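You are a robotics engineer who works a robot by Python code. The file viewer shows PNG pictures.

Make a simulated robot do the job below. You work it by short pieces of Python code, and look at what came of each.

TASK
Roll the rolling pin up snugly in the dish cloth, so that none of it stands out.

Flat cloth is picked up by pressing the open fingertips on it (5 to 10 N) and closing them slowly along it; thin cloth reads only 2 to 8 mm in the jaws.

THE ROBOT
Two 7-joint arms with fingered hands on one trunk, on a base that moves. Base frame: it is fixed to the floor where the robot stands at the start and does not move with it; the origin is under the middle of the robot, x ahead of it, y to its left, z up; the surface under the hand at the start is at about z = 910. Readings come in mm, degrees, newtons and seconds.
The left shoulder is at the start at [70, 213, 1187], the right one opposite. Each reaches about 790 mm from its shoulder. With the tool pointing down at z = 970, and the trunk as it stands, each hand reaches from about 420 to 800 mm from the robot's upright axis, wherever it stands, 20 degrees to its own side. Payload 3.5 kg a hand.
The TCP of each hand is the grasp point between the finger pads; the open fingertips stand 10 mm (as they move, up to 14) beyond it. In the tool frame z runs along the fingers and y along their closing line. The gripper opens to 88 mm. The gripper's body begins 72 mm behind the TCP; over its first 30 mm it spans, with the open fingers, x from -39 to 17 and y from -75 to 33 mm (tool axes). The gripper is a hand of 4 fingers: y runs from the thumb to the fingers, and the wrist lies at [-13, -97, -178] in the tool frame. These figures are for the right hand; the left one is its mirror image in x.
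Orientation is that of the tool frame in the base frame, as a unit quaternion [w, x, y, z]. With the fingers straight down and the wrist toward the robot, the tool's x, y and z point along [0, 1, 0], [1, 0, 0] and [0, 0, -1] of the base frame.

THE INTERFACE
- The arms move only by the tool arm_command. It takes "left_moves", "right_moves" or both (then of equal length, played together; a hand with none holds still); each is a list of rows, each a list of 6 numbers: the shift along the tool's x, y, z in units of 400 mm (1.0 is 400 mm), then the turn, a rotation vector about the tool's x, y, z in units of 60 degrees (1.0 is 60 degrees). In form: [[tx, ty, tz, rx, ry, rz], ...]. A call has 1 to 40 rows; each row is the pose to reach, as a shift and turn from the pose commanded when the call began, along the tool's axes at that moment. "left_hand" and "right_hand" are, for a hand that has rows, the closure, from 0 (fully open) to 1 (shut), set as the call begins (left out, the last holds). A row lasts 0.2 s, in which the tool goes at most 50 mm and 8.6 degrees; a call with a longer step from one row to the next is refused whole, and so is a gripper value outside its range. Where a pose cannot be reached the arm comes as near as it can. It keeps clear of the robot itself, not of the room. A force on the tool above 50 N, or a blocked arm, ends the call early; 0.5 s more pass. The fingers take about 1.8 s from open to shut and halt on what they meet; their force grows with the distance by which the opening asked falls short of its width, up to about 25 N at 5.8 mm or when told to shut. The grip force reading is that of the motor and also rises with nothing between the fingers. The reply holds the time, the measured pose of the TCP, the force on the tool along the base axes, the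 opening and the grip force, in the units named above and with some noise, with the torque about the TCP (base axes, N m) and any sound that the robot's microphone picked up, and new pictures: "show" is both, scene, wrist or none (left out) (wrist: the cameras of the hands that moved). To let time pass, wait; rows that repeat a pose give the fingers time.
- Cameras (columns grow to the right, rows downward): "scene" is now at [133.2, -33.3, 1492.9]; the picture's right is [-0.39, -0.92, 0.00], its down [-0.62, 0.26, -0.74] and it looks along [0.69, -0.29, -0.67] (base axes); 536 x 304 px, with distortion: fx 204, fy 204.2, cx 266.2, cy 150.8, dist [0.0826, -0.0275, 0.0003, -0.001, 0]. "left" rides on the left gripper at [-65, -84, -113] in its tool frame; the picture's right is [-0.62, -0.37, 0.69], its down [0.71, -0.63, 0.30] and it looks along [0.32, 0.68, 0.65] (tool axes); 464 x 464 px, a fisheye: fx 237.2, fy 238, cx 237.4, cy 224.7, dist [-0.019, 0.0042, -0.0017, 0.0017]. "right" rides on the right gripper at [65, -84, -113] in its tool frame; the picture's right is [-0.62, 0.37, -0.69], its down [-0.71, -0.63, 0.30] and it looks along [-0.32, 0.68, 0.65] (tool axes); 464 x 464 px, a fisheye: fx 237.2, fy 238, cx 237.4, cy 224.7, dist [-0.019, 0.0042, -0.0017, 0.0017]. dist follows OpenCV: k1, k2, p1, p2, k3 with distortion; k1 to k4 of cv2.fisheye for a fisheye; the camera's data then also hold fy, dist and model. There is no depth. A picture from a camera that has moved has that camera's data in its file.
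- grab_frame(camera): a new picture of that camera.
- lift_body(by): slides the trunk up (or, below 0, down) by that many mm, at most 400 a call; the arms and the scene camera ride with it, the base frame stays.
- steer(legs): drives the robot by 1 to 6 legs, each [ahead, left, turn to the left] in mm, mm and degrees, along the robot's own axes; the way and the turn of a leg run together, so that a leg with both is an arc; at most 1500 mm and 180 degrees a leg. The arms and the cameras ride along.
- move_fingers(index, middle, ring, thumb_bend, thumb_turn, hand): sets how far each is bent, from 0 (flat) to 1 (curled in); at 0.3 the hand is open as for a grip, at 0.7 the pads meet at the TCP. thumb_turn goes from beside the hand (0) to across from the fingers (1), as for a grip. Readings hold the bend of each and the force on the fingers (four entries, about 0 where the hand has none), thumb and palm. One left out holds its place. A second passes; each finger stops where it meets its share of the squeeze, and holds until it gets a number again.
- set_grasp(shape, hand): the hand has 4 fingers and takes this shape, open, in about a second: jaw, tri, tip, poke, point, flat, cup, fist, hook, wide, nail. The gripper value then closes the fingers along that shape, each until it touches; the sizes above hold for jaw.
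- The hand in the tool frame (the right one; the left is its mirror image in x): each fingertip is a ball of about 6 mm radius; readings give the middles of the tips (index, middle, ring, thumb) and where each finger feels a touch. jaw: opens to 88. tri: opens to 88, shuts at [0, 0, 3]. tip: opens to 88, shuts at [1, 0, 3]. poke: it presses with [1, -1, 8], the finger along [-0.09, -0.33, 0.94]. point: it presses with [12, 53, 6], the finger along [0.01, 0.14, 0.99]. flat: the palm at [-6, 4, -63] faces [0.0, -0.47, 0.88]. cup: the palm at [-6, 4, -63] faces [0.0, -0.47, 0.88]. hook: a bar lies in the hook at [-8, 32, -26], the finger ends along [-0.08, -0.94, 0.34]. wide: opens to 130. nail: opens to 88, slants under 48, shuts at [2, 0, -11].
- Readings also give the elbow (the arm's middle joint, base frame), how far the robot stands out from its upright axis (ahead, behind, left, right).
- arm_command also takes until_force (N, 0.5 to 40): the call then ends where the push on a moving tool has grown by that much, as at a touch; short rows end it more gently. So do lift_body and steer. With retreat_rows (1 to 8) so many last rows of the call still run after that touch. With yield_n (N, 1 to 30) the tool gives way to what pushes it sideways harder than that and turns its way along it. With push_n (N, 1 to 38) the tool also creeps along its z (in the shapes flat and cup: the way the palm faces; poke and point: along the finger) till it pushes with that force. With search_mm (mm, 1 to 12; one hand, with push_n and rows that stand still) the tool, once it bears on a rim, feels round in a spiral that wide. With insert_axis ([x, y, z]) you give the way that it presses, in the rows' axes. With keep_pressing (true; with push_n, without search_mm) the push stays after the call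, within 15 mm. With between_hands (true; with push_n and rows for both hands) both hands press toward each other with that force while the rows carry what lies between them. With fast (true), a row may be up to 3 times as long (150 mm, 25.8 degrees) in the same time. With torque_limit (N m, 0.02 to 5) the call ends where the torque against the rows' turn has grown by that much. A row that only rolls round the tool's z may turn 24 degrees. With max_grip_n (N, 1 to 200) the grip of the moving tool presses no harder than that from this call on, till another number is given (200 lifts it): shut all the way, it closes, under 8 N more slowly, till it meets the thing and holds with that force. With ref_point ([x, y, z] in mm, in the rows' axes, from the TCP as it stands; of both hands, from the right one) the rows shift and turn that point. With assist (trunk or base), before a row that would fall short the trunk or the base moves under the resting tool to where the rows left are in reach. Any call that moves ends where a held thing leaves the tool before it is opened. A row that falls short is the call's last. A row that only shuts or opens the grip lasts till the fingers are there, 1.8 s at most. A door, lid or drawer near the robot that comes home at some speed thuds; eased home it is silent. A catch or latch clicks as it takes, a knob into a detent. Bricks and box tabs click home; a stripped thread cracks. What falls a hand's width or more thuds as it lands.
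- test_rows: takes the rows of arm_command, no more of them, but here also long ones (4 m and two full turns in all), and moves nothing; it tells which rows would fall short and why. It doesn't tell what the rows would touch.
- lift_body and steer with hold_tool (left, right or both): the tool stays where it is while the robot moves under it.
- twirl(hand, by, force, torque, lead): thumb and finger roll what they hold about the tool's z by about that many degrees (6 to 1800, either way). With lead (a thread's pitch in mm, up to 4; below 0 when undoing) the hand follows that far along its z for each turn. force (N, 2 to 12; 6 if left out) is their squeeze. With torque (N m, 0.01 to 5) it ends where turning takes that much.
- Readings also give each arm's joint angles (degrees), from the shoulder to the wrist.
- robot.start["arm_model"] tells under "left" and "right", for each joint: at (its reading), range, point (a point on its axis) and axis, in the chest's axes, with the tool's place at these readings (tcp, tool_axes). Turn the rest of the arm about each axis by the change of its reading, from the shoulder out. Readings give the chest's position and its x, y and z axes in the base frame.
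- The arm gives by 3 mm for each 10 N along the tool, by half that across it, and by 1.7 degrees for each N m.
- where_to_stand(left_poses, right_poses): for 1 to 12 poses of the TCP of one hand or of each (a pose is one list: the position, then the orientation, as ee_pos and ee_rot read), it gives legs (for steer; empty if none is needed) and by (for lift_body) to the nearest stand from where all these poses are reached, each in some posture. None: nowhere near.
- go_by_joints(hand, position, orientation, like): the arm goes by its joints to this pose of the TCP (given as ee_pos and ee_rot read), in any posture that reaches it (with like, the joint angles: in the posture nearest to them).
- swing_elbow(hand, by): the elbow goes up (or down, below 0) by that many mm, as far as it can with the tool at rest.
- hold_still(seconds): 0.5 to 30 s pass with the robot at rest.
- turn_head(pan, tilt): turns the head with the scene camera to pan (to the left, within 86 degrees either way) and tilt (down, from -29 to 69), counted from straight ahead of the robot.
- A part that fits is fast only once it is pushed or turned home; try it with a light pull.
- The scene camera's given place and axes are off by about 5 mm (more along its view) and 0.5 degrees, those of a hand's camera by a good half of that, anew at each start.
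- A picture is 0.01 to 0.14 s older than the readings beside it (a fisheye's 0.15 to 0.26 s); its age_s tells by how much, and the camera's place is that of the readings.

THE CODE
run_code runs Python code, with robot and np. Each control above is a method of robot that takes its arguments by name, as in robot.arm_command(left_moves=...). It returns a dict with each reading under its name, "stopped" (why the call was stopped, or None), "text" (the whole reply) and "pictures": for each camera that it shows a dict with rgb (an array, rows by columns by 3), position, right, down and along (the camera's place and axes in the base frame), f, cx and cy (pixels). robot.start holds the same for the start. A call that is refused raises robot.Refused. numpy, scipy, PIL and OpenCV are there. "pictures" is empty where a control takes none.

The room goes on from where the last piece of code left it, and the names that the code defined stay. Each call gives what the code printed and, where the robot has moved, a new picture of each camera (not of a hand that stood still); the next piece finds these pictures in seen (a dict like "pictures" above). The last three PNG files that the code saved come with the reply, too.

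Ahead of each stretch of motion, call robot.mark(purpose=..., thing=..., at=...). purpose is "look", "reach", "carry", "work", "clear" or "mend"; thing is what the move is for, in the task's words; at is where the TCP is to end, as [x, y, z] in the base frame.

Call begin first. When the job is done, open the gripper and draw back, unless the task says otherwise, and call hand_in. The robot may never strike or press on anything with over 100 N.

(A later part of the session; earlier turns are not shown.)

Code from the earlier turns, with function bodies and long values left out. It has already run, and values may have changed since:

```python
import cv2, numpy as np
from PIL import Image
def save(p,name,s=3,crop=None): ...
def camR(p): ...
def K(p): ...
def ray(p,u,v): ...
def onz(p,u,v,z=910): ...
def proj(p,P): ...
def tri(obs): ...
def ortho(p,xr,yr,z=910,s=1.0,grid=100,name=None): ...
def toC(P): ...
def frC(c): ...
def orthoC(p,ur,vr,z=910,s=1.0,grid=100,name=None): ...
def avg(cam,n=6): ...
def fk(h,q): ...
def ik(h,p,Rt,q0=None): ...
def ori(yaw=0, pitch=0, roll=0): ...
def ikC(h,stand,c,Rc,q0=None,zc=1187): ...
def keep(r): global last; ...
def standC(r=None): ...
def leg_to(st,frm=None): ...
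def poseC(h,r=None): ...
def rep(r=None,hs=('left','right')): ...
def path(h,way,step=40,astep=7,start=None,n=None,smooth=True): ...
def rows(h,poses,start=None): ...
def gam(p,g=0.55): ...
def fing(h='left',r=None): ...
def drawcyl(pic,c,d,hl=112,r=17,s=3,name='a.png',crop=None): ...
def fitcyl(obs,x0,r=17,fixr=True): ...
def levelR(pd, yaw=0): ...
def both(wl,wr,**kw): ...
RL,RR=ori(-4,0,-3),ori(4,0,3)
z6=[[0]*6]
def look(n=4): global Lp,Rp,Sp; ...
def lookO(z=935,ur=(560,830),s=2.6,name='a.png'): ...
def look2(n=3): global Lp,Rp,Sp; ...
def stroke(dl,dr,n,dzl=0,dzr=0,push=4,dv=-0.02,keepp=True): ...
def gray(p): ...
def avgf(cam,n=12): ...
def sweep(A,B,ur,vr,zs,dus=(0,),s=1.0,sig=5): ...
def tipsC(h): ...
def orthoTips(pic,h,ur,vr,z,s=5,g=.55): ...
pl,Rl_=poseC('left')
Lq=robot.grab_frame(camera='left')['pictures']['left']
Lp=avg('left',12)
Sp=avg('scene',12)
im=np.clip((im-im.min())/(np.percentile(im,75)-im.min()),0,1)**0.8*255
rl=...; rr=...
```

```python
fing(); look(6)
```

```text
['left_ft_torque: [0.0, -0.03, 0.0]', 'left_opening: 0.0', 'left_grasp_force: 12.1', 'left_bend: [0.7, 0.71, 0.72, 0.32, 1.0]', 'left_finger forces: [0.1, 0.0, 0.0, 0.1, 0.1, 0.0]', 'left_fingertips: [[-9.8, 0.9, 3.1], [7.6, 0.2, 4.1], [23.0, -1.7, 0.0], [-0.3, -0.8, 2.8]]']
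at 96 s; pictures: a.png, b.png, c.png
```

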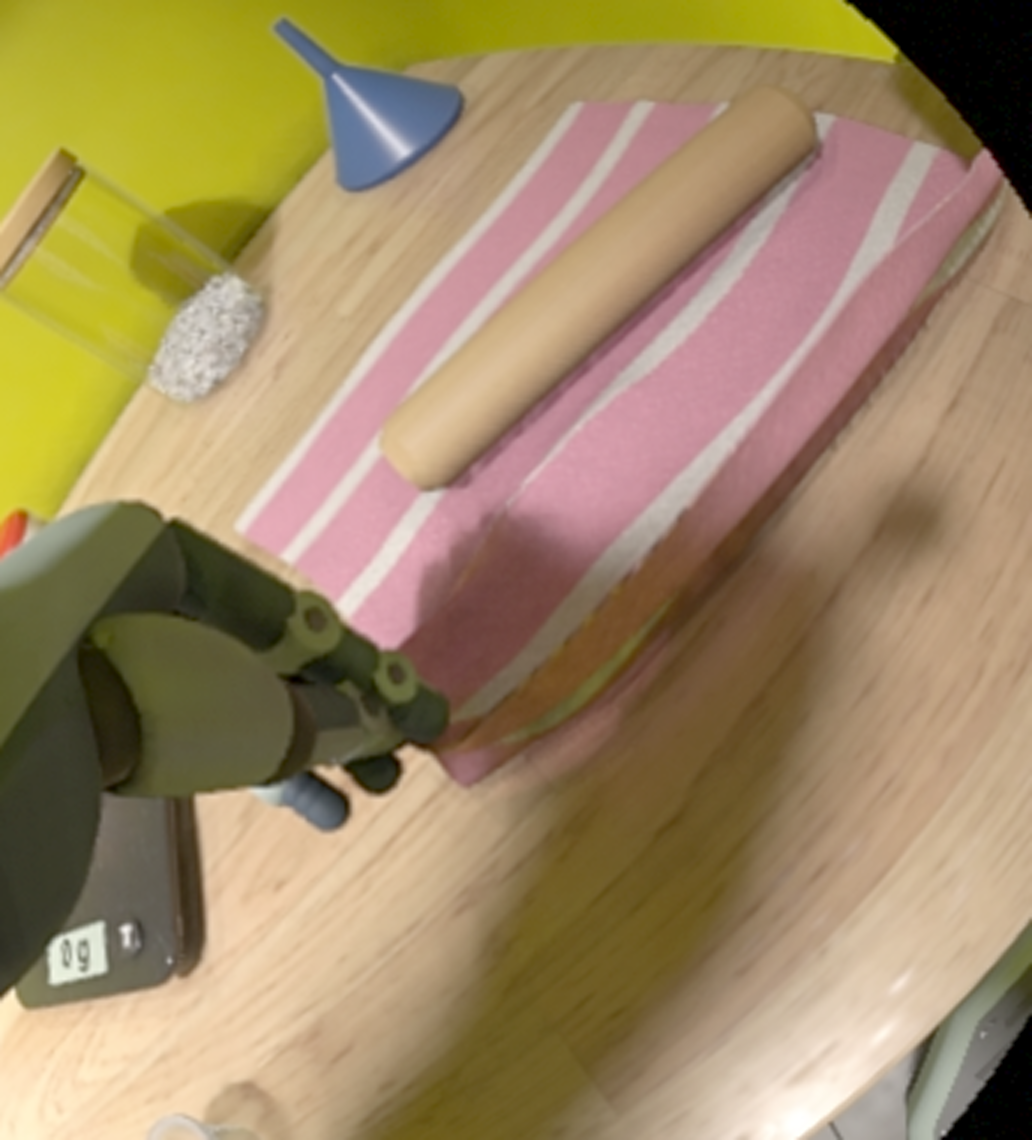

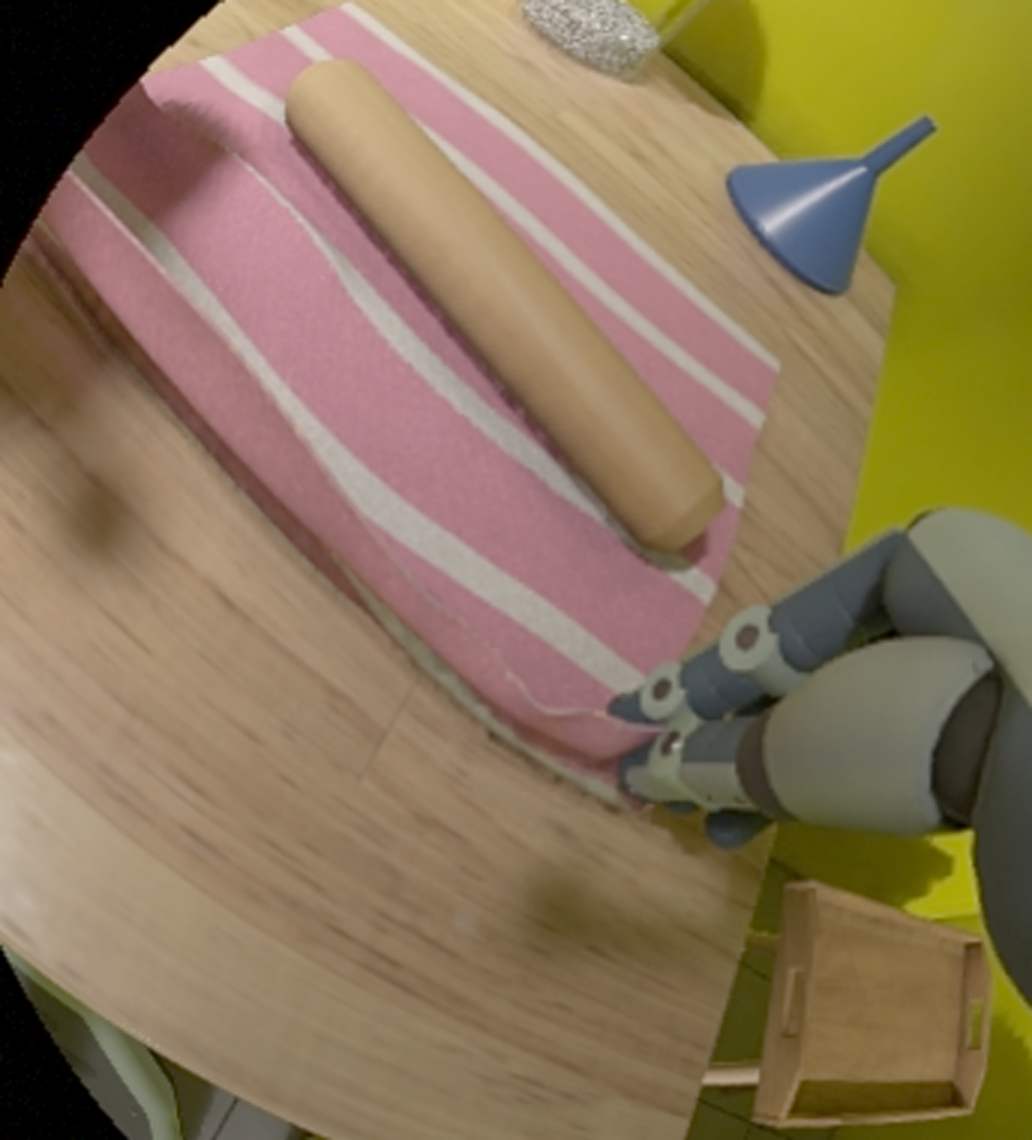

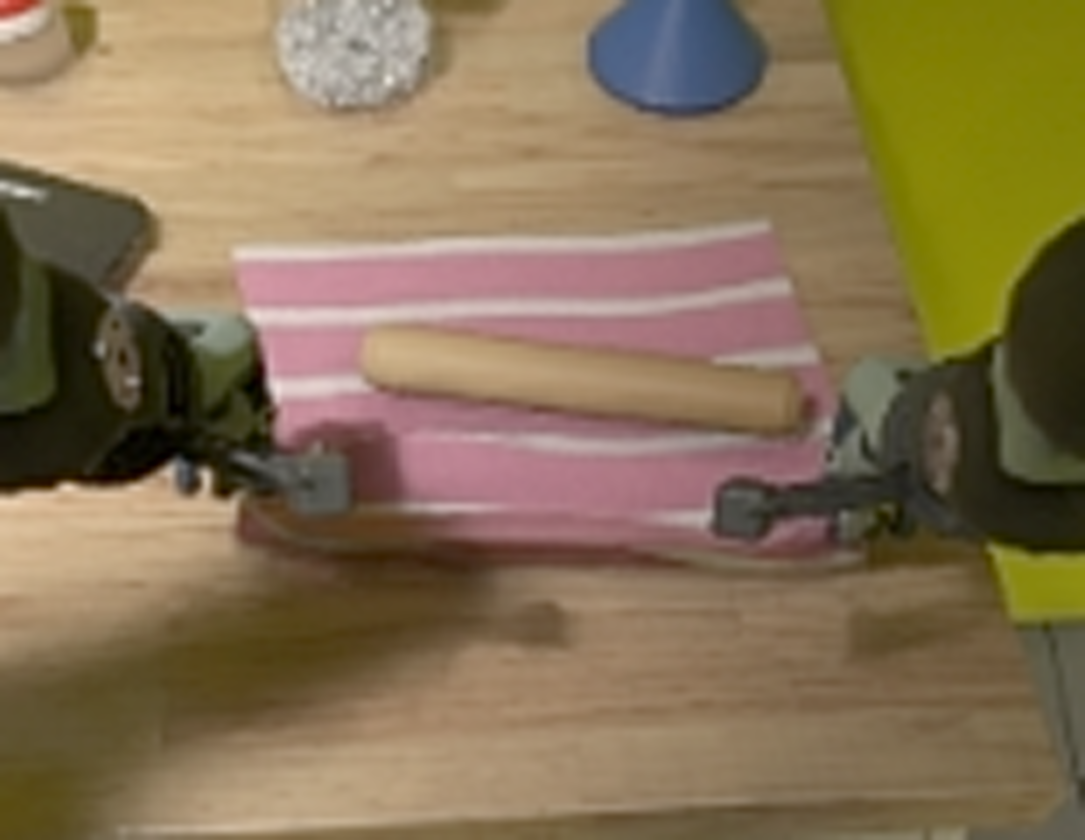

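```python
rl,rr=both([((555,-385,962),ori(-5,0,-3)),((525,-382,940),RL),((508,-380,929),RL)],[((556,-657,950),ori(-4,0,3)),((541,-658,938),ori(0,0,3)),((531,-658,929),ori(2,0,3))],step=12,astep=4)
r=keep(robot.arm_command(left_moves=rl,right_moves=rr)); rep()
look(); 
orthoC(gam(Sp,.7),(460,850),(-720,-330),z=912,s=2.6,grid=20,name='c.png');
```

```text
t 99.3 stopped None stand [  71.  -487.9   -0.4] chest z 1187.9
left pos [ 506.9 -381.   927.6] ypr [-3.8 -0.  -3. ] F [-0.3 -3.5 -0.1] T [0.03, -0.07, 0.04] open 0.0 grip 12.3 ff [0.0, 0.1, 0.0, 0.0, 0.0, 0.0] elbow [ 390.  -199.  1332.8]
right pos [ 532.1 -659.5  930. ] ypr [ 1.9 -0.1  3.2] F [-0.2  3.3 -0.2] T [-0.03, 0.01, 0.01] open 0.0 grip 11.7 ff [0.0, 0.1, 0.1, 0.0, 0.0, 0.0] elbow [ 362.2 -803.5 1362.4]
at 99 s; pictures: scene, right, left, a.png, b.png, c.png
```

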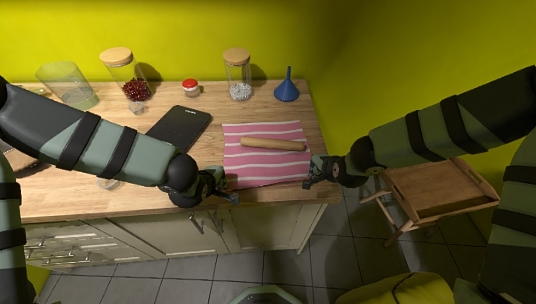

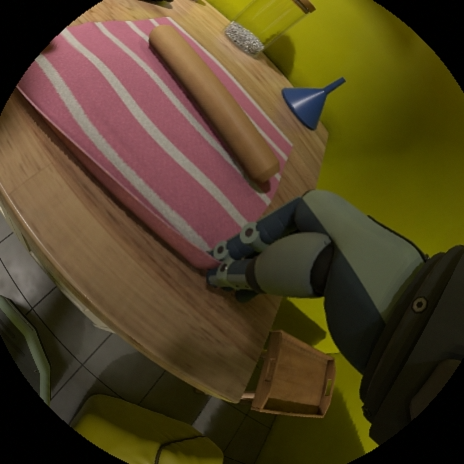

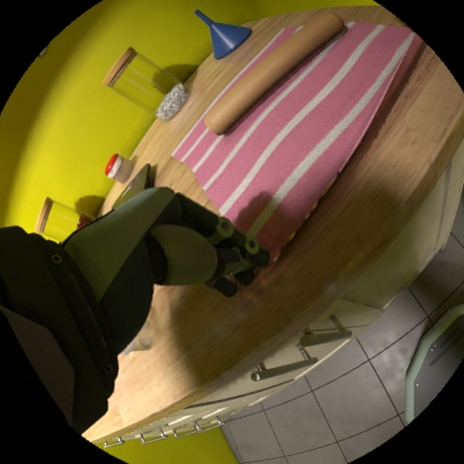

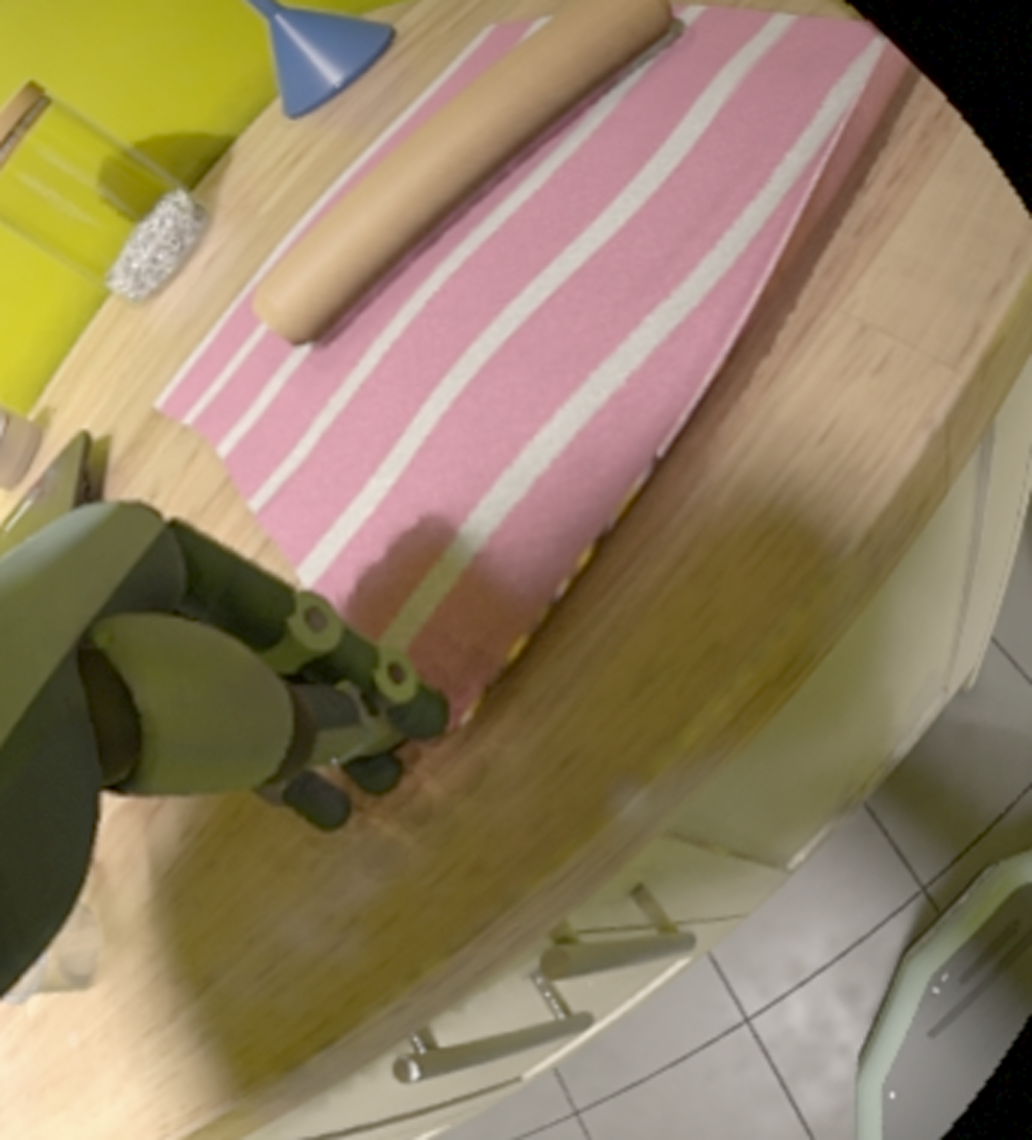

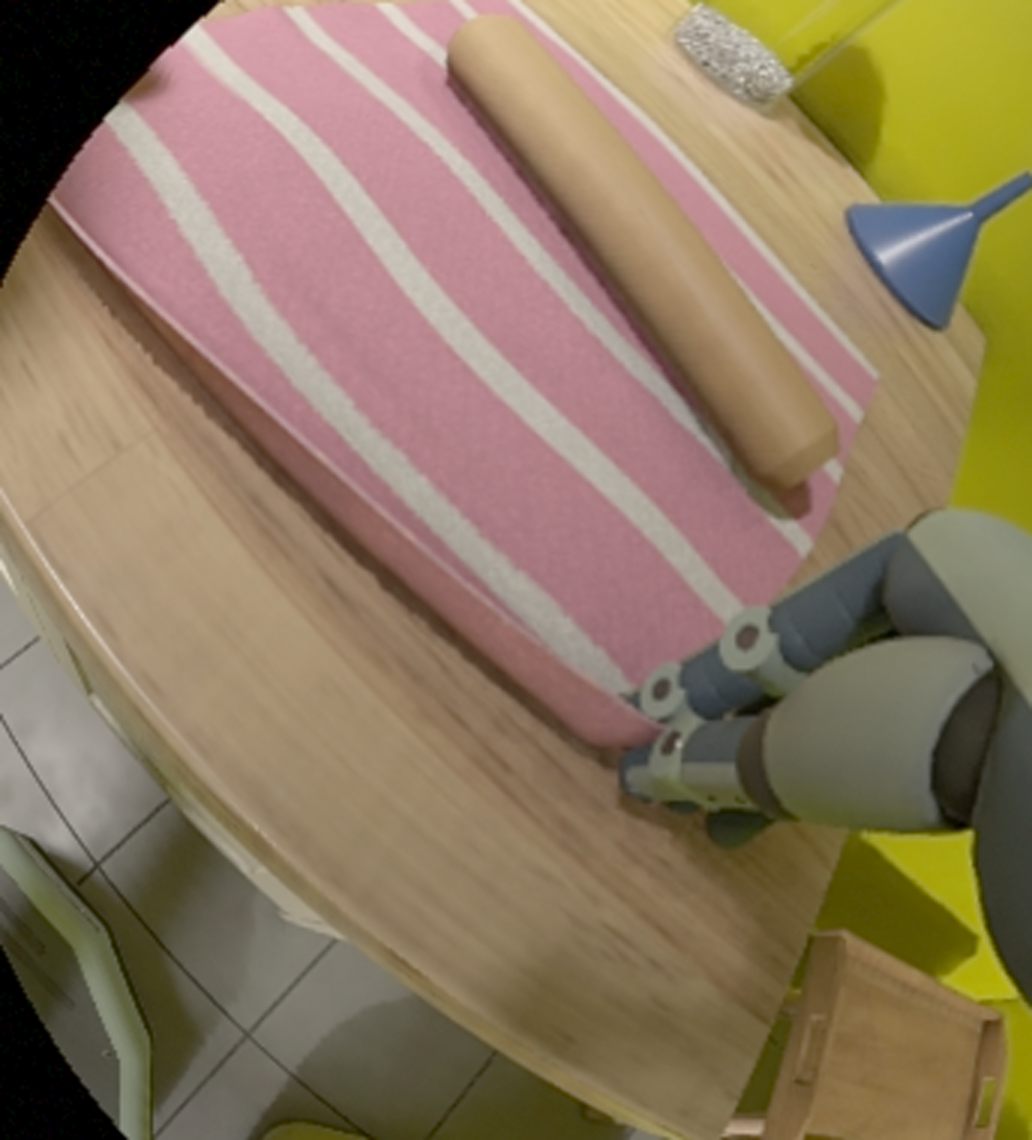

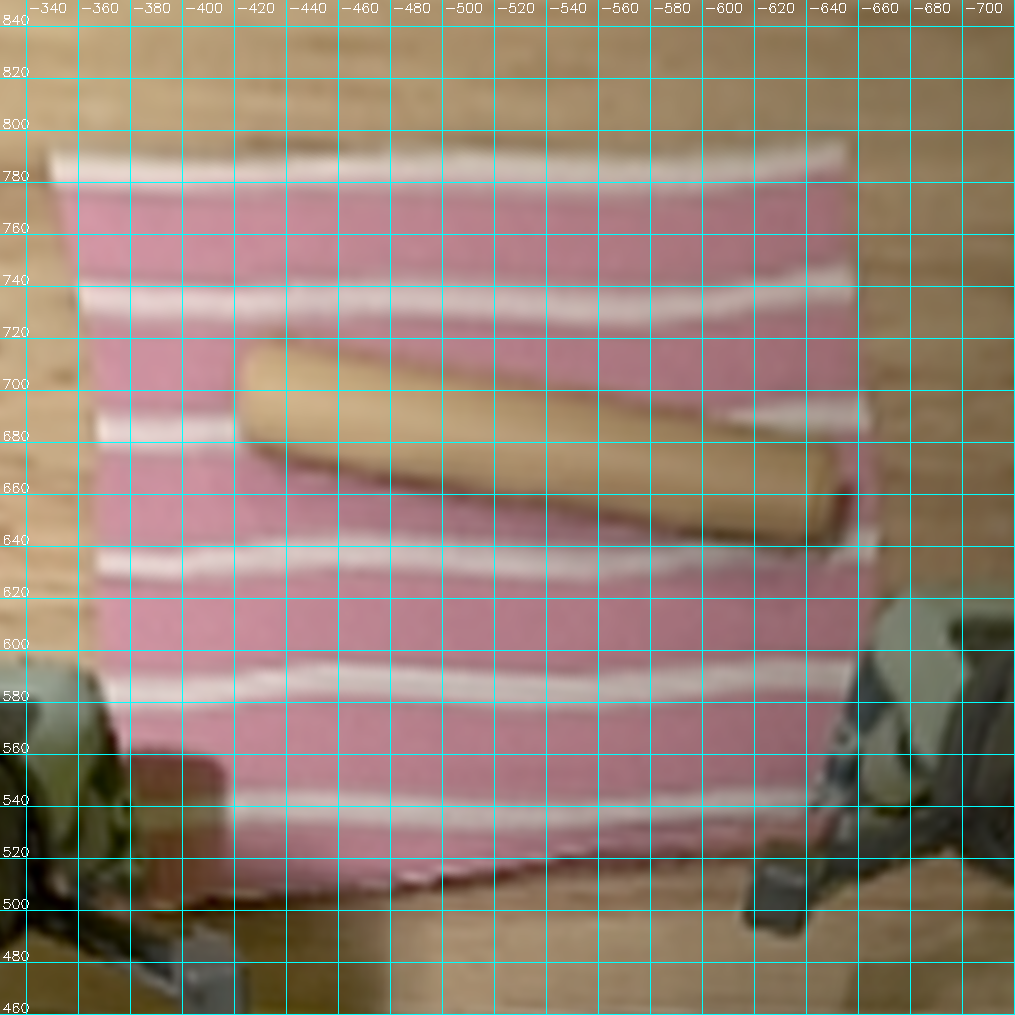

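```python
pl,Rl_=poseC('left'); pr,Rr_=poseC('right')
rl=rows('left',[(pl+d,RL) for d in ([-2,-2,0],[-7,-2,0],[-14,-2,1],[-20,-2,5],[-23,-2,15],[-22,-2,32])])
rr=rows('right',[(pr+d,Rr_) for d in ([-4,1,0],[-15,1,0],[-28,1,0],[-40,1,1],[-48,0,10],[-50,-4,28])])
robot.mark(purpose='clear',thing='dish cloth',at=frC(pl+[-22,-2,32]).tolist())
r=keep(robot.arm_command(left_moves=rl,right_moves=rr,left_hand=0.6,right_hand=0.6)); rep()
Rg=ori(-9.5)
rl,rr=both([((560,-450,985),ori(-7,0,-1)),((662,-539,975),Rg)],[((500,-720,995),ori(6)),((525,-755,1010),ori(8))],step=32)
robot.mark(purpose='mend',thing='rolling pin',at=frC((670,-540,923)).tolist())
r=keep(robot.arm_command(left_moves=rl,right_moves=rr,left_hand=0.35,right_hand=0.68)); rep()
Rp,Lp,Sp=avg('right',4),avg('left',4),avg('scene',4)
a=orthoC(gam(Lp,.7),(600,760),(-700,-340),z=928,s=3,grid=20)
b=orthoC(gam(Rp,.6),(600,760),(-700,-340),z=928,s=3,grid=20)
Image.fromarray(np.vstack([a,b])).save('a.png')
orthoC(gam(Rp,.6),(450,820),(-720,-330),z=911,s=2.6,grid=20,name='b.png')
orthoC(gam(Sp,.7),(450,820),(-720,-330),z=911,s=2.6,grid=20,name='c.png');
print(toC(Lp['position']),toC(Rp['position']))
```

```text
t 101.0 stopped None stand [  71.  -487.9   -0.4] chest z 1187.9
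left pos [ 484.9 -382.9  961.6] ypr [-3.8 -0.  -3. ] F [-0.6 -0.3  0.3] T [0.02, -0.0, 0.0] open 35.6 grip 0.1 ff [0.0, 0.0, 0.0, 0.1, 0.0, 0.1] elbow [ 368.6 -203.  1367.9]
right pos [ 481.4 -662.7  957.3] ypr [ 1.9 -0.1  3.2] F [ 0.1 -0.6  0. ] T [0.01, 0.0, 0.02] open 34.6 grip 0.0 ff [0.1, 0.1, 0.0, 0.1, 0.0, 0.0] elbow [ 324.4 -807.8 1394.4]
t 104.4 stopped None stand [  71.  -487.9   -0.4] chest z 1185.8
left pos [ 661.3 -539.8  973.4] ypr [-9.8 -0.1  0.1] F [ 0.7 -0.2  0.3] T [0.04, -0.01, -0.02] open 57.6 grip 0.0 ff [0.0, 0.0, 0.0, 0.0, 0.0, 0.0] elbow [ 408.3 -336.4 1308.7]
right pos [ 525.6 -755.5 1011.9] ypr [ 8.2  0.3 -0.2] F [0.  0.2 0. ] T [-0.05, -0.01, 0.0] open 30.0 grip 0.0 ff [0.1, 0.0, 0.0, 0.0, 0.0, 0.0] elbow [ 245.1 -894.1 1382. ]
[ 568.4 -587.6 1087.4] [ 434.  -702.8 1121.8]
at 104 s; pictures: scene, right, left, a.png, b.png, c.png
```

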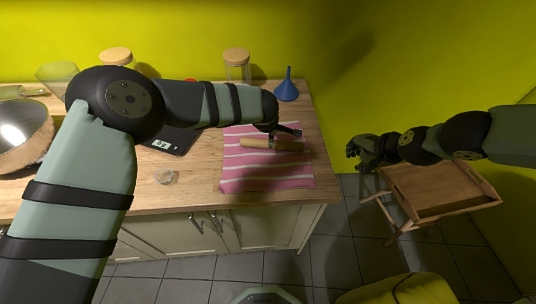

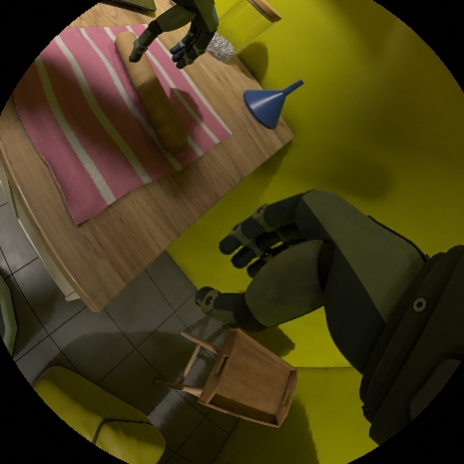

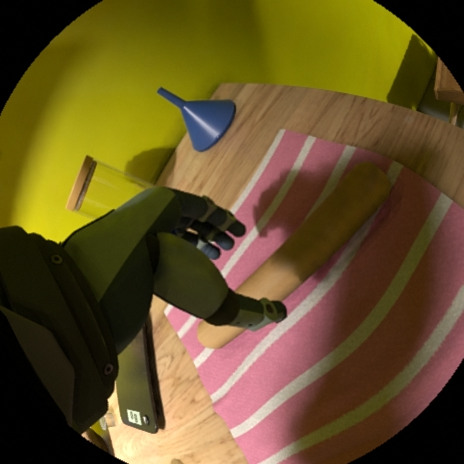

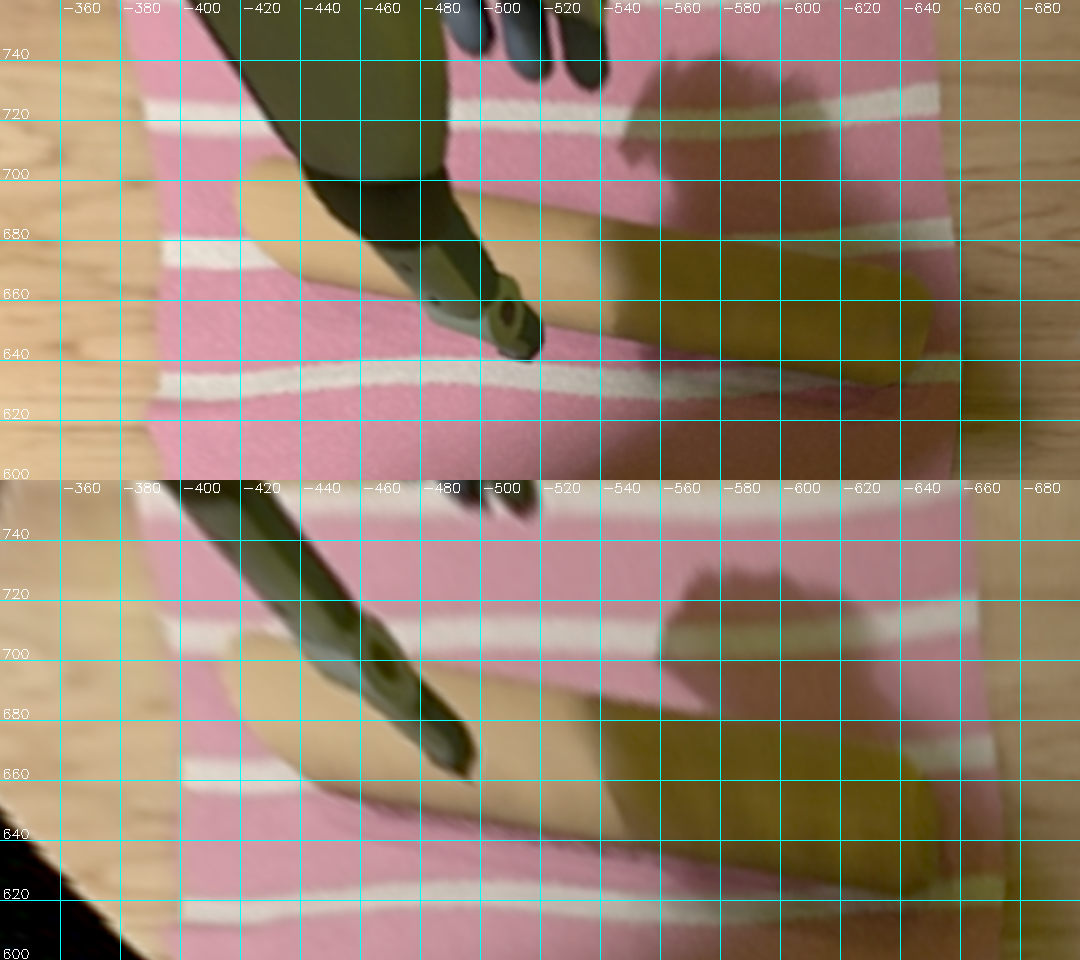

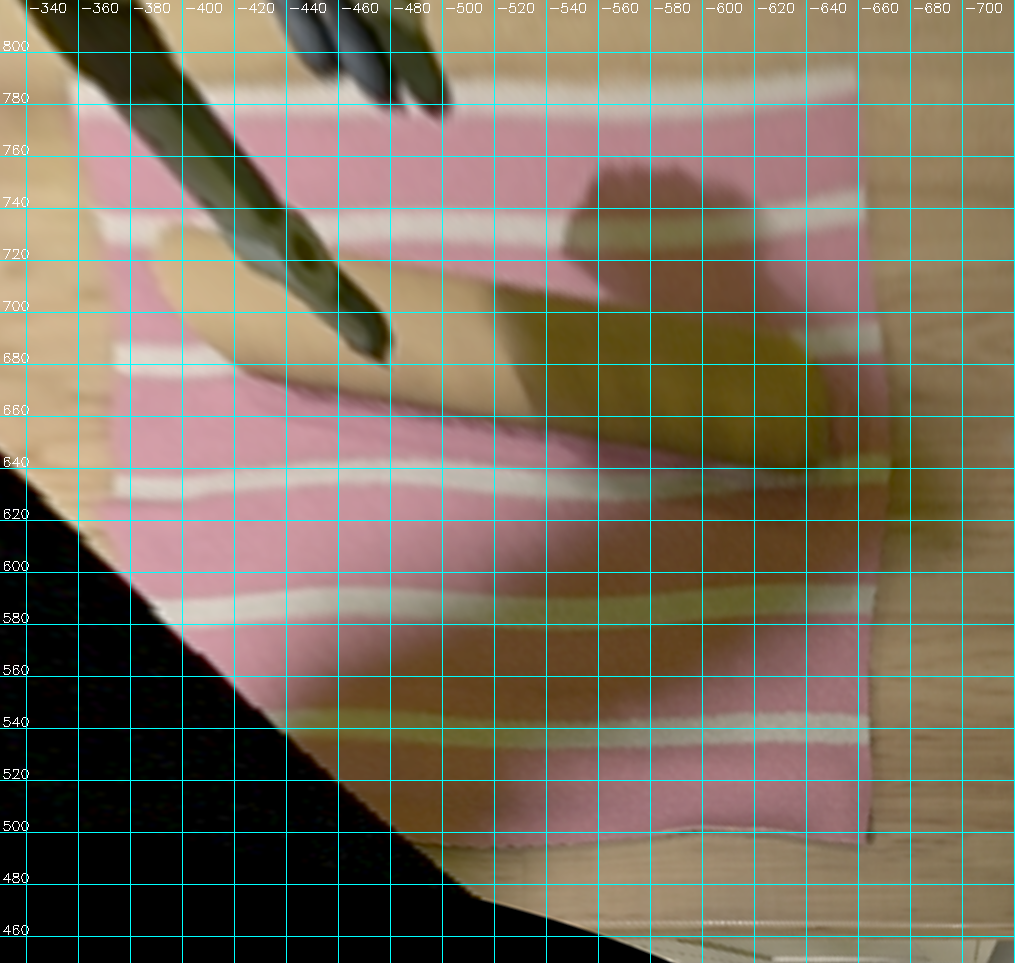

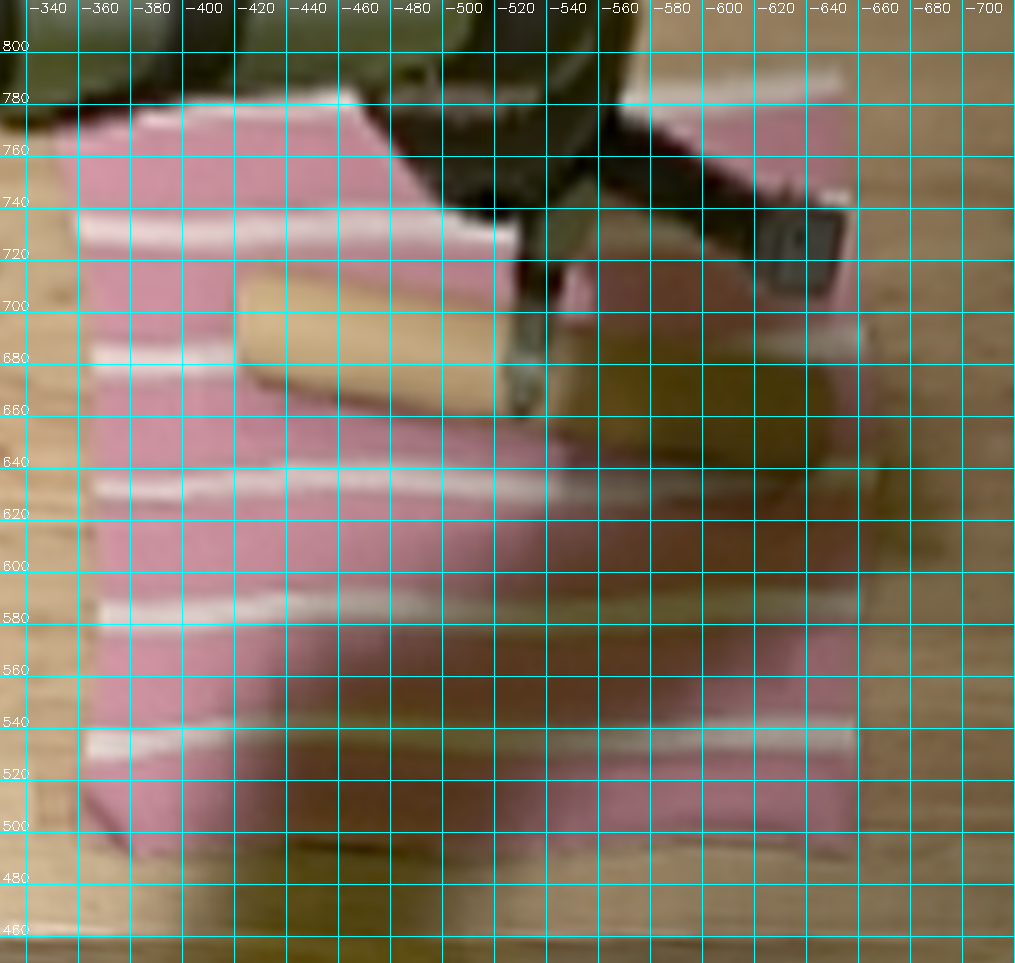

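```python
Rg=ori(-9)
tg=np.array([671.5,-539.5,924.3])
ps=path('left',[(tg+[-1,0,20],Rg),(tg,Rg)],step=14)
r=keep(robot.arm_command(left_moves=rows('left',ps))); rep(hs=['left'])
p,Rm=poseC('left')
ps=[(tg,Rg)]*10
r=keep(robot.arm_command(left_moves=rows('left',ps),left_hand=1.0,max_grip_n=25)); rep(hs=['left']); fing()
Lp=avg('left',3); save(gam(Lp,.6),'a.png',2)
```

```text
t 105.9 stopped None stand [  71.  -487.9   -0.4] chest z 1185.9
left pos [ 671.7 -539.4  925.4] ypr [-8.7  0.3  0.2] F [ 0.5 -0.2  0.4] T [0.01, 0.04, 0.03] open 57.6 grip 0.1 ff [0.0, 0.0, 0.0, 0.1, 0.1, 0.0] elbow [ 420.7 -348.6 1273.8]
t 108.5 stopped None stand [  71.  -487.9   -0.4] chest z 1185.8
left pos [ 671.2 -539.8  923.6] ypr [-9.4  0.  -0.2] F [ 0.8 -0.  -1.2] T [0.02, -0.0, 0.02] open 9.5 grip 25.1 ff [15.5, 0.0, 0.1, 0.1, 15.5, 0.0] elbow [ 418.  -343.8 1272.4]
['left_mean force: [0.12, 0.12, 0.01]', 'left_ft_torque: [0.02, -0.01, 0.02]', 'left_opening: 9.5', 'left_grasp_force: 25.1', 'left_bend: [0.73, 0.73, 0.7, 0.62, 1.0]', 'left_finger forces: [15.5, 0.0, 0.1, 0.1, 15.5, 0.0]', 'left_fingertips: [[-4.3, 1.1, 0.4], [8.9, 0.2, -1.3], [23.5, 8.6, -2.3], [-0.1, -6.9, -0.5]]', 'left_touch: [[-6.6, 16.1, -31.9], -, -, [-0.6, -16.4, -26.2]]']
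at 109 s; pictures: scene, left, a.png
```

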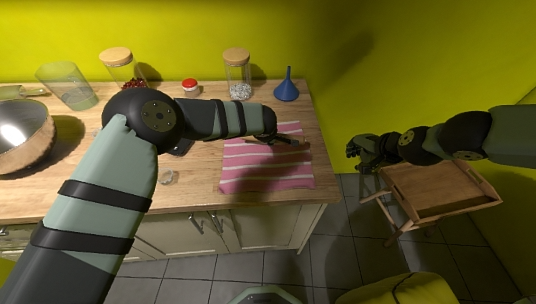

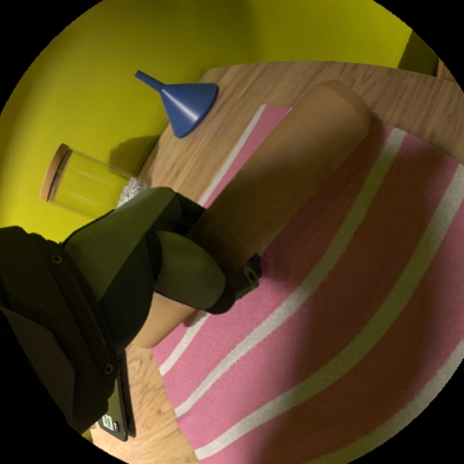

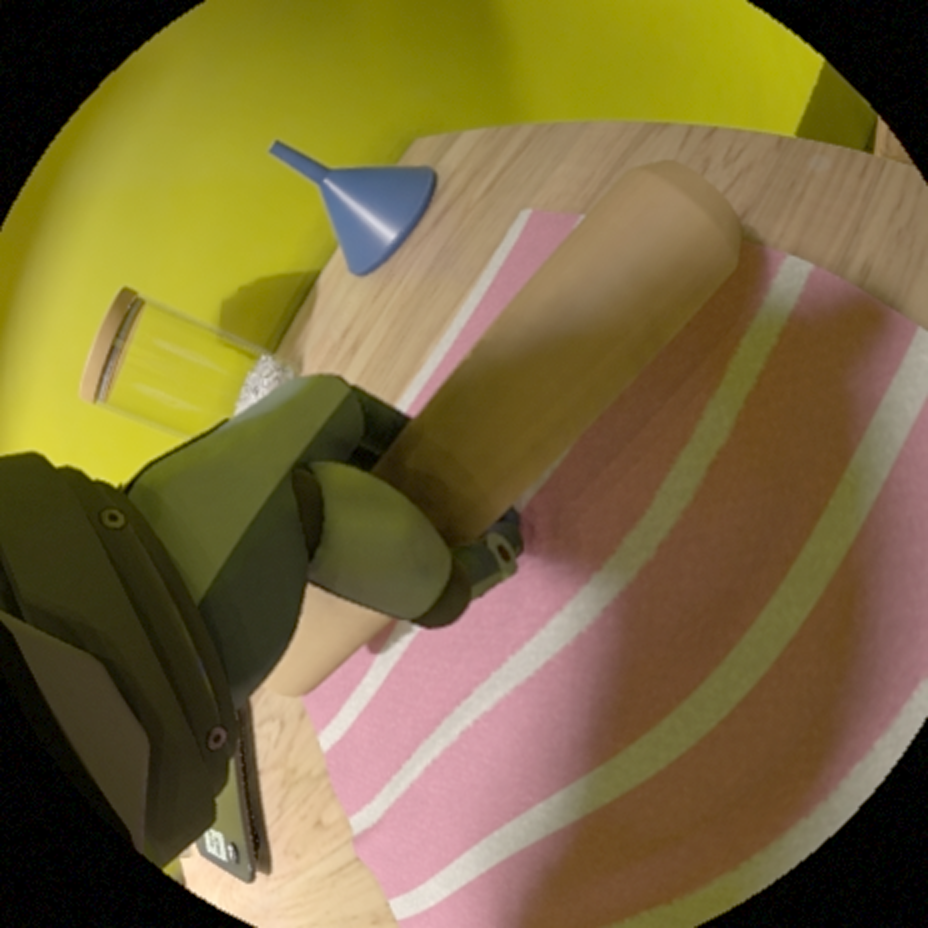

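```python
up=[(415,415),(520,285),(612,183)]; lo=[(478,538),(620,395),(725,280),(385,630),(315,688)]
obs=[(Lp,a/2-.25,b/2-.25,1) for a,b in up]+[(Lp,a/2-.25,b/2-.25,-1) for a,b in lo]
p,Rm=poseC('left')
x,res=fitcyl(obs,(671,p[1],956,0.17,0)); print(x[:2],np.round(x[2:],3).tolist(),res)
c=np.array([x[0],p[1],x[1]]); d=np.array([x[2],1,x[3]]); d/=np.linalg.norm(d)
PINC=Rm.T@(c-p); PIND=Rm.T@d; print(PINC,np.round(PIND,3).tolist())
drawcyl(gam(Lp,.6),c,d,s=2,name='a.png')
Rp=avg('right',3); drawcyl(gam(Rp,.6),c,d,s=4,name='b.png',crop=(50,0,280,200))
```

```text
[671.1 956.7] [0.216, -0.027] [-0.2  0.2 -0.1  0.2  0.   0.1 -0.8  0.5]
[ -0.1  -0.1 -33.1] [0.999, 0.049, 0.023]
at 109 s; pictures: a.png, b.png
```

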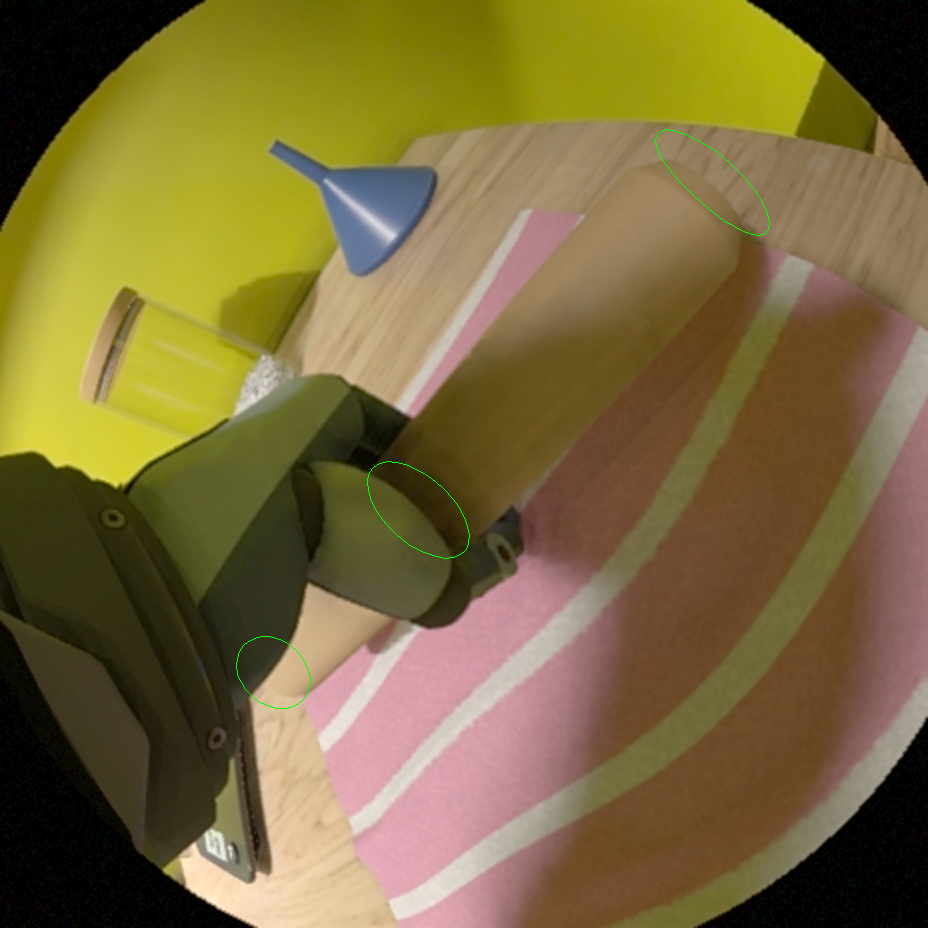

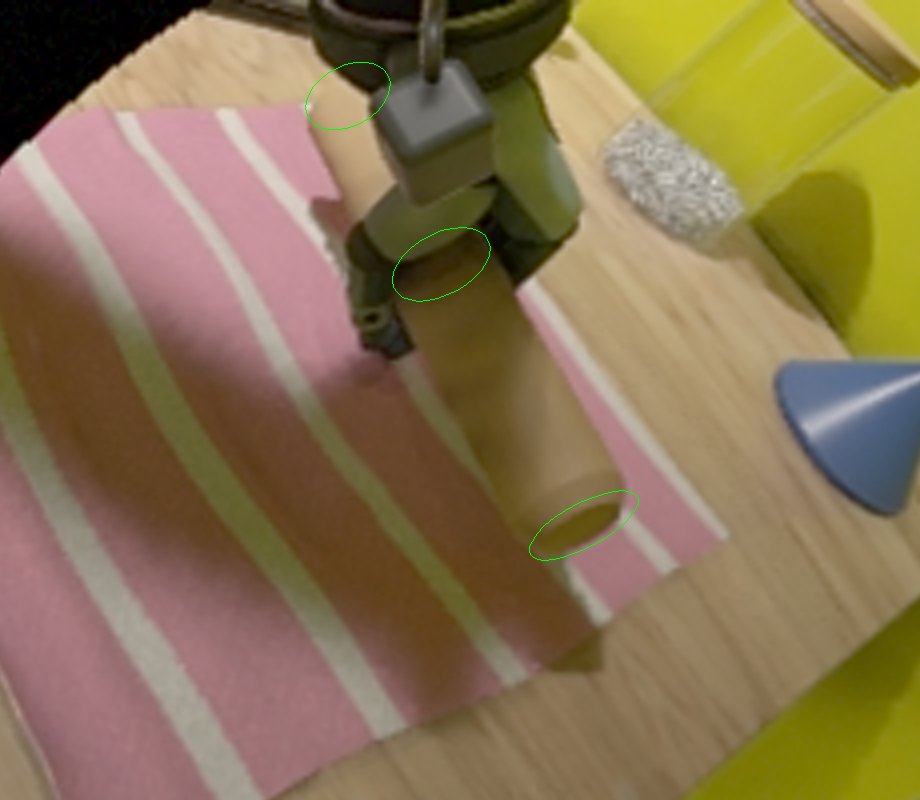

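```python
Rg=ori(2.3,0,0)
tg=np.array([601,-520.5,925])
p,Rm=poseC('left')
ps=path('left',[(p+[-6,2,12],Rm),((636,-530,942),ori(-3)),(tg+[6,-1,12],Rg),(tg,Rg)],step=14,astep=3)
robot.mark(purpose='carry',thing='rolling pin',at=frC(tg).tolist())
r=keep(robot.arm_command(left_moves=rows('left',ps))); rep(hs=['left']); fing()
r=keep(robot.arm_command(left_moves=rows('left',[(tg-[0,0,0.5],Rg)]*5),left_hand=0.58)); rep(hs=['left']); fing()
Rp,Lp=avg('right',4),avg('left',4)
a=orthoC(gam(Lp,.7),(520,700),(-700,-340),z=928,s=3,grid=20)
b=orthoC(gam(Rp,.6),(520,700),(-700,-340),z=928,s=3,grid=20)
Image.fromarray(np.vstack([a,b])).save('a.png')
```

```text
t 110.7 stopped None stand [  71.  -487.9   -0.4] chest z 1185.6
left pos [ 601.5 -520.4  925.3] ypr [ 2.4 -0.1 -0.2] F [ 0.7 -0.1 -1.9] T [0.01, 0.0, -0.03] open 5.7 grip 24.9 ff [26.0, 0.0, 0.1, 0.0, 25.4, 0.0] elbow [ 410.8 -339.4 1298.9]
['left_ft_torque: [0.01, 0.0, -0.03]', 'left_opening: 5.7', 'left_grasp_force: 24.9', 'left_bend: [0.72, 0.74, 0.71, 0.62, 1.0]', 'left_finger forces: [26.0, 0.0, 0.1, 0.0, 25.4, 0.0]', 'left_fingertips: [[-4.6, -0.2, 1.5], [7.7, -3.2, -0.1], [23.1, 6.2, -1.6], [-0.6, -8.5, -0.3]]', 'left_touch: [[-7.5, 14.4, -32.5], -, -, [-0.5, -18.4, -29.4]]']
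t 112.2 stopped None stand [  71.  -487.9   -0.4] chest z 1185.7
left pos [ 601.2 -519.3  924.2] ypr [ 2.4 -0.1 -0.2] F [-0.1  0.4  0.2] T [0.0, -0.03, -0.03] open 46.2 grip 0.0 ff [0.0, 0.0, 0.0, 0.1, 0.0, 0.0] elbow [ 410.8 -339.4 1298.9]
['left_mean force: [-0.25, -0.01, -0.97]', 'left_ft_torque: [-0.01, -0.03, -0.03]', 'left_opening: 46.2', 'left_grasp_force: 0.0', 'left_bend: [0.52, 0.53, 0.54, 0.47, 1.0]', 'left_finger forces: [0.0, 0.0, 0.0, 0.1, 0.0, 0.0]', 'left_fingertips: [[-4.5, 25.5, 3.1], [9.2, 24.4, 3.0], [23.1, 23.6, 0.9], [-1.4, -36.1, 2.4]]']
at 112 s; pictures: scene, left, a.png
```

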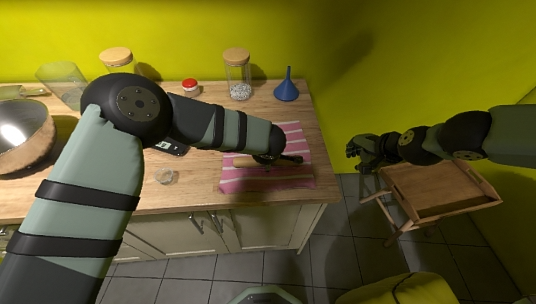

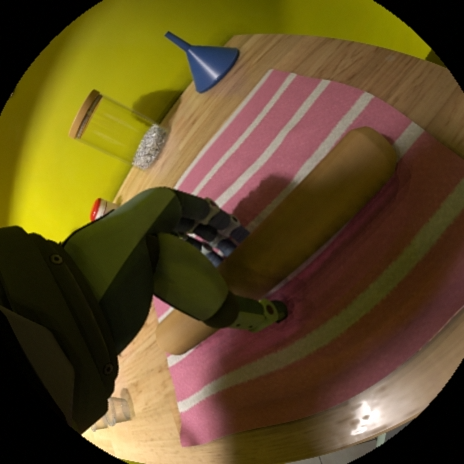

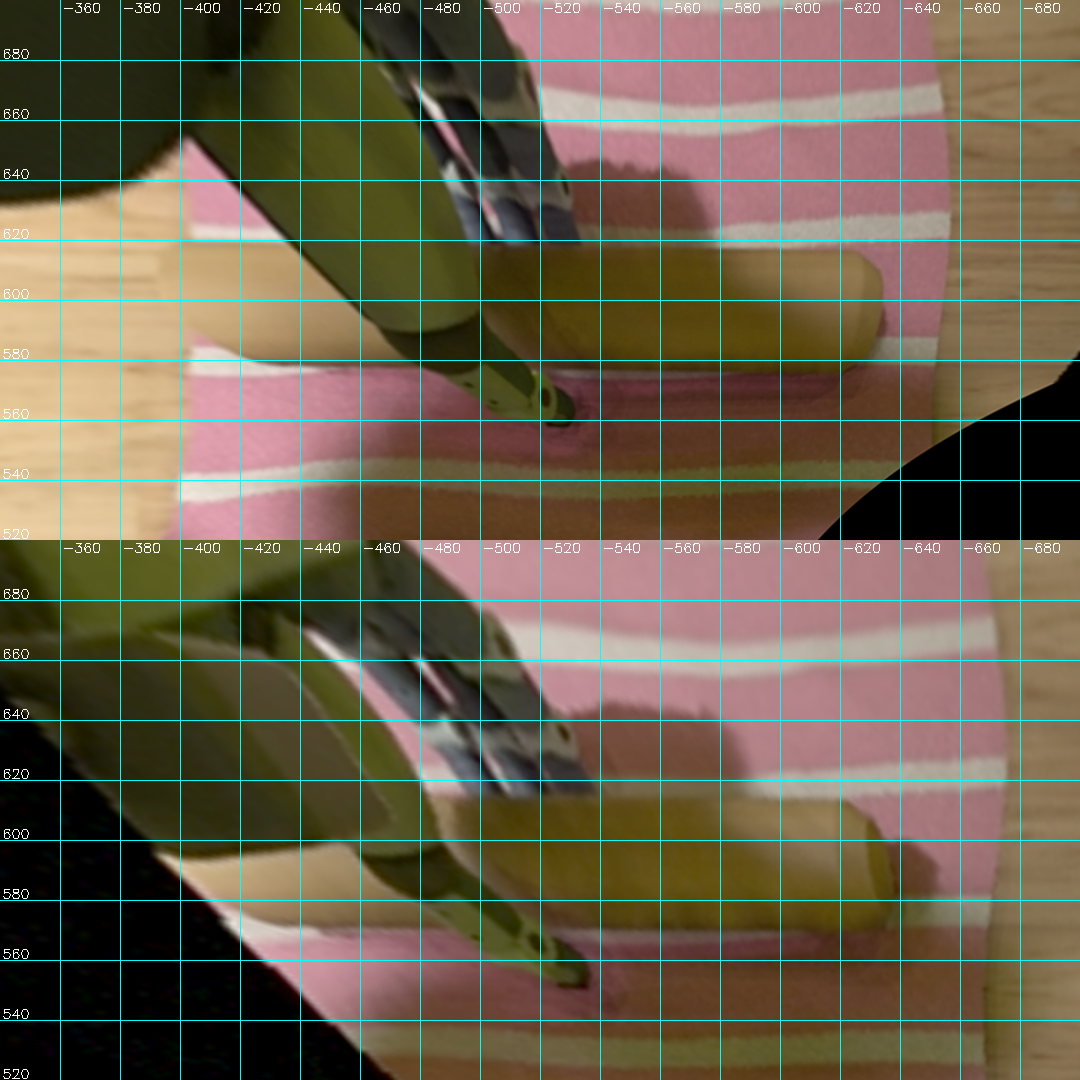

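```python
p,Rm=poseC('left')
rl,rr=both([(p+[1,0,16],Rm),(p+[0,2,42],Rm),((565,-465,975),ori(-2,0,-3)),((522,-417,943),RL)],[((525,-745,1008),ori(8)),((524,-720,1000),ori(7,0,1)),((524,-670,980),ori(6,0,2)),((523,-617,943),RR)],step=22)
print(len(rl),robot.test_rows(left_moves=rl,right_moves=rr)['text'])
robot.mark(purpose='reach',thing='dish cloth',at=frC((522,-417,921)).tolist())
r=keep(robot.arm_command(left_moves=rl[:4],right_moves=rr[:4],left_hand=0.5))
rl,rr=both([((565,-465,975),ori(-2,0,-3)),((522,-417,943),RL)],[((524,-670,980),ori(6,0,2)),((523,-617,943),RR)],step=24)
r=keep(robot.arm_command(left_moves=rl,right_moves=rr,left_hand=0.67,right_hand=0.67)); rep(); print(tipsC('left'),tipsC('right'))
Rp,Lp=avg('right',4),avg('left',4)
a=orthoTips(Lp,'left',(460,620),(-540,-340),911,s=3.5); b=orthoTips(Rp,'right',(460,620),(-700,-500),911,s=3.5)
Image.fromarray(np.hstack([a,b])).save('a.png')
save(gam(Lp,.6),'b.png',3,(120,20,464,400)); save(gam(Rp,.6),'c.png',3,(0,20,344,400))
```

```text
12 every row is in reach
left fingertips at the last pose, as now bent (base frame): [[358.0, -592.0, 941.0], [364.0, -579.0, 940.0], [370.0, -566.0, 943.0], [309.0, -563.0, 942.0]]
right fingertips at the last pose, as now bent (base frame): [[288.0, -763.0, 939.0], [284.0, -777.0, 938.0], [281.0, -790.0, 941.0], [248.0, -756.0, 940.0]]
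t 116.6 stopped None stand [  71.  -487.9   -0.4] chest z 1186.8
left pos [ 523.  -416.8  942.2] ypr [-4.1  0.2 -3.5] F [-0.2 -0.4  0.6] T [-0.01, 0.01, 0.01] open 30.7 grip 0.0 ff [0.0, 0.0, 0.1, 0.1, 0.0, 0.1] elbow [ 397.1 -220.1 1338.6]
right pos [ 523.  -616.8  944. ] ypr [3.9 0.1 2.8] F [ 0.4 -0.1 -0.4] T [-0.01, 0.02, 0.0] open 31.2 grip 0.1 ff [0.1, 0.0, 0.1, 0.1, 0.0, 0.0] elbow [ 359.4 -766.6 1377. ]
[[ 543.2 -423.6  940.2]
 [ 544.  -409.9  938.6]
 [ 545.3 -396.   941.3]
 [ 502.  -415.2  940.3]] [[ 543.1 -610.6  941.2]
 [ 544.3 -625.7  940.5]
 [ 545.  -637.7  942.9]
 [ 502.5 -618.4  942.6]]
at 117 s; pictures: scene, right, left, a.png, b.png, c.png
```

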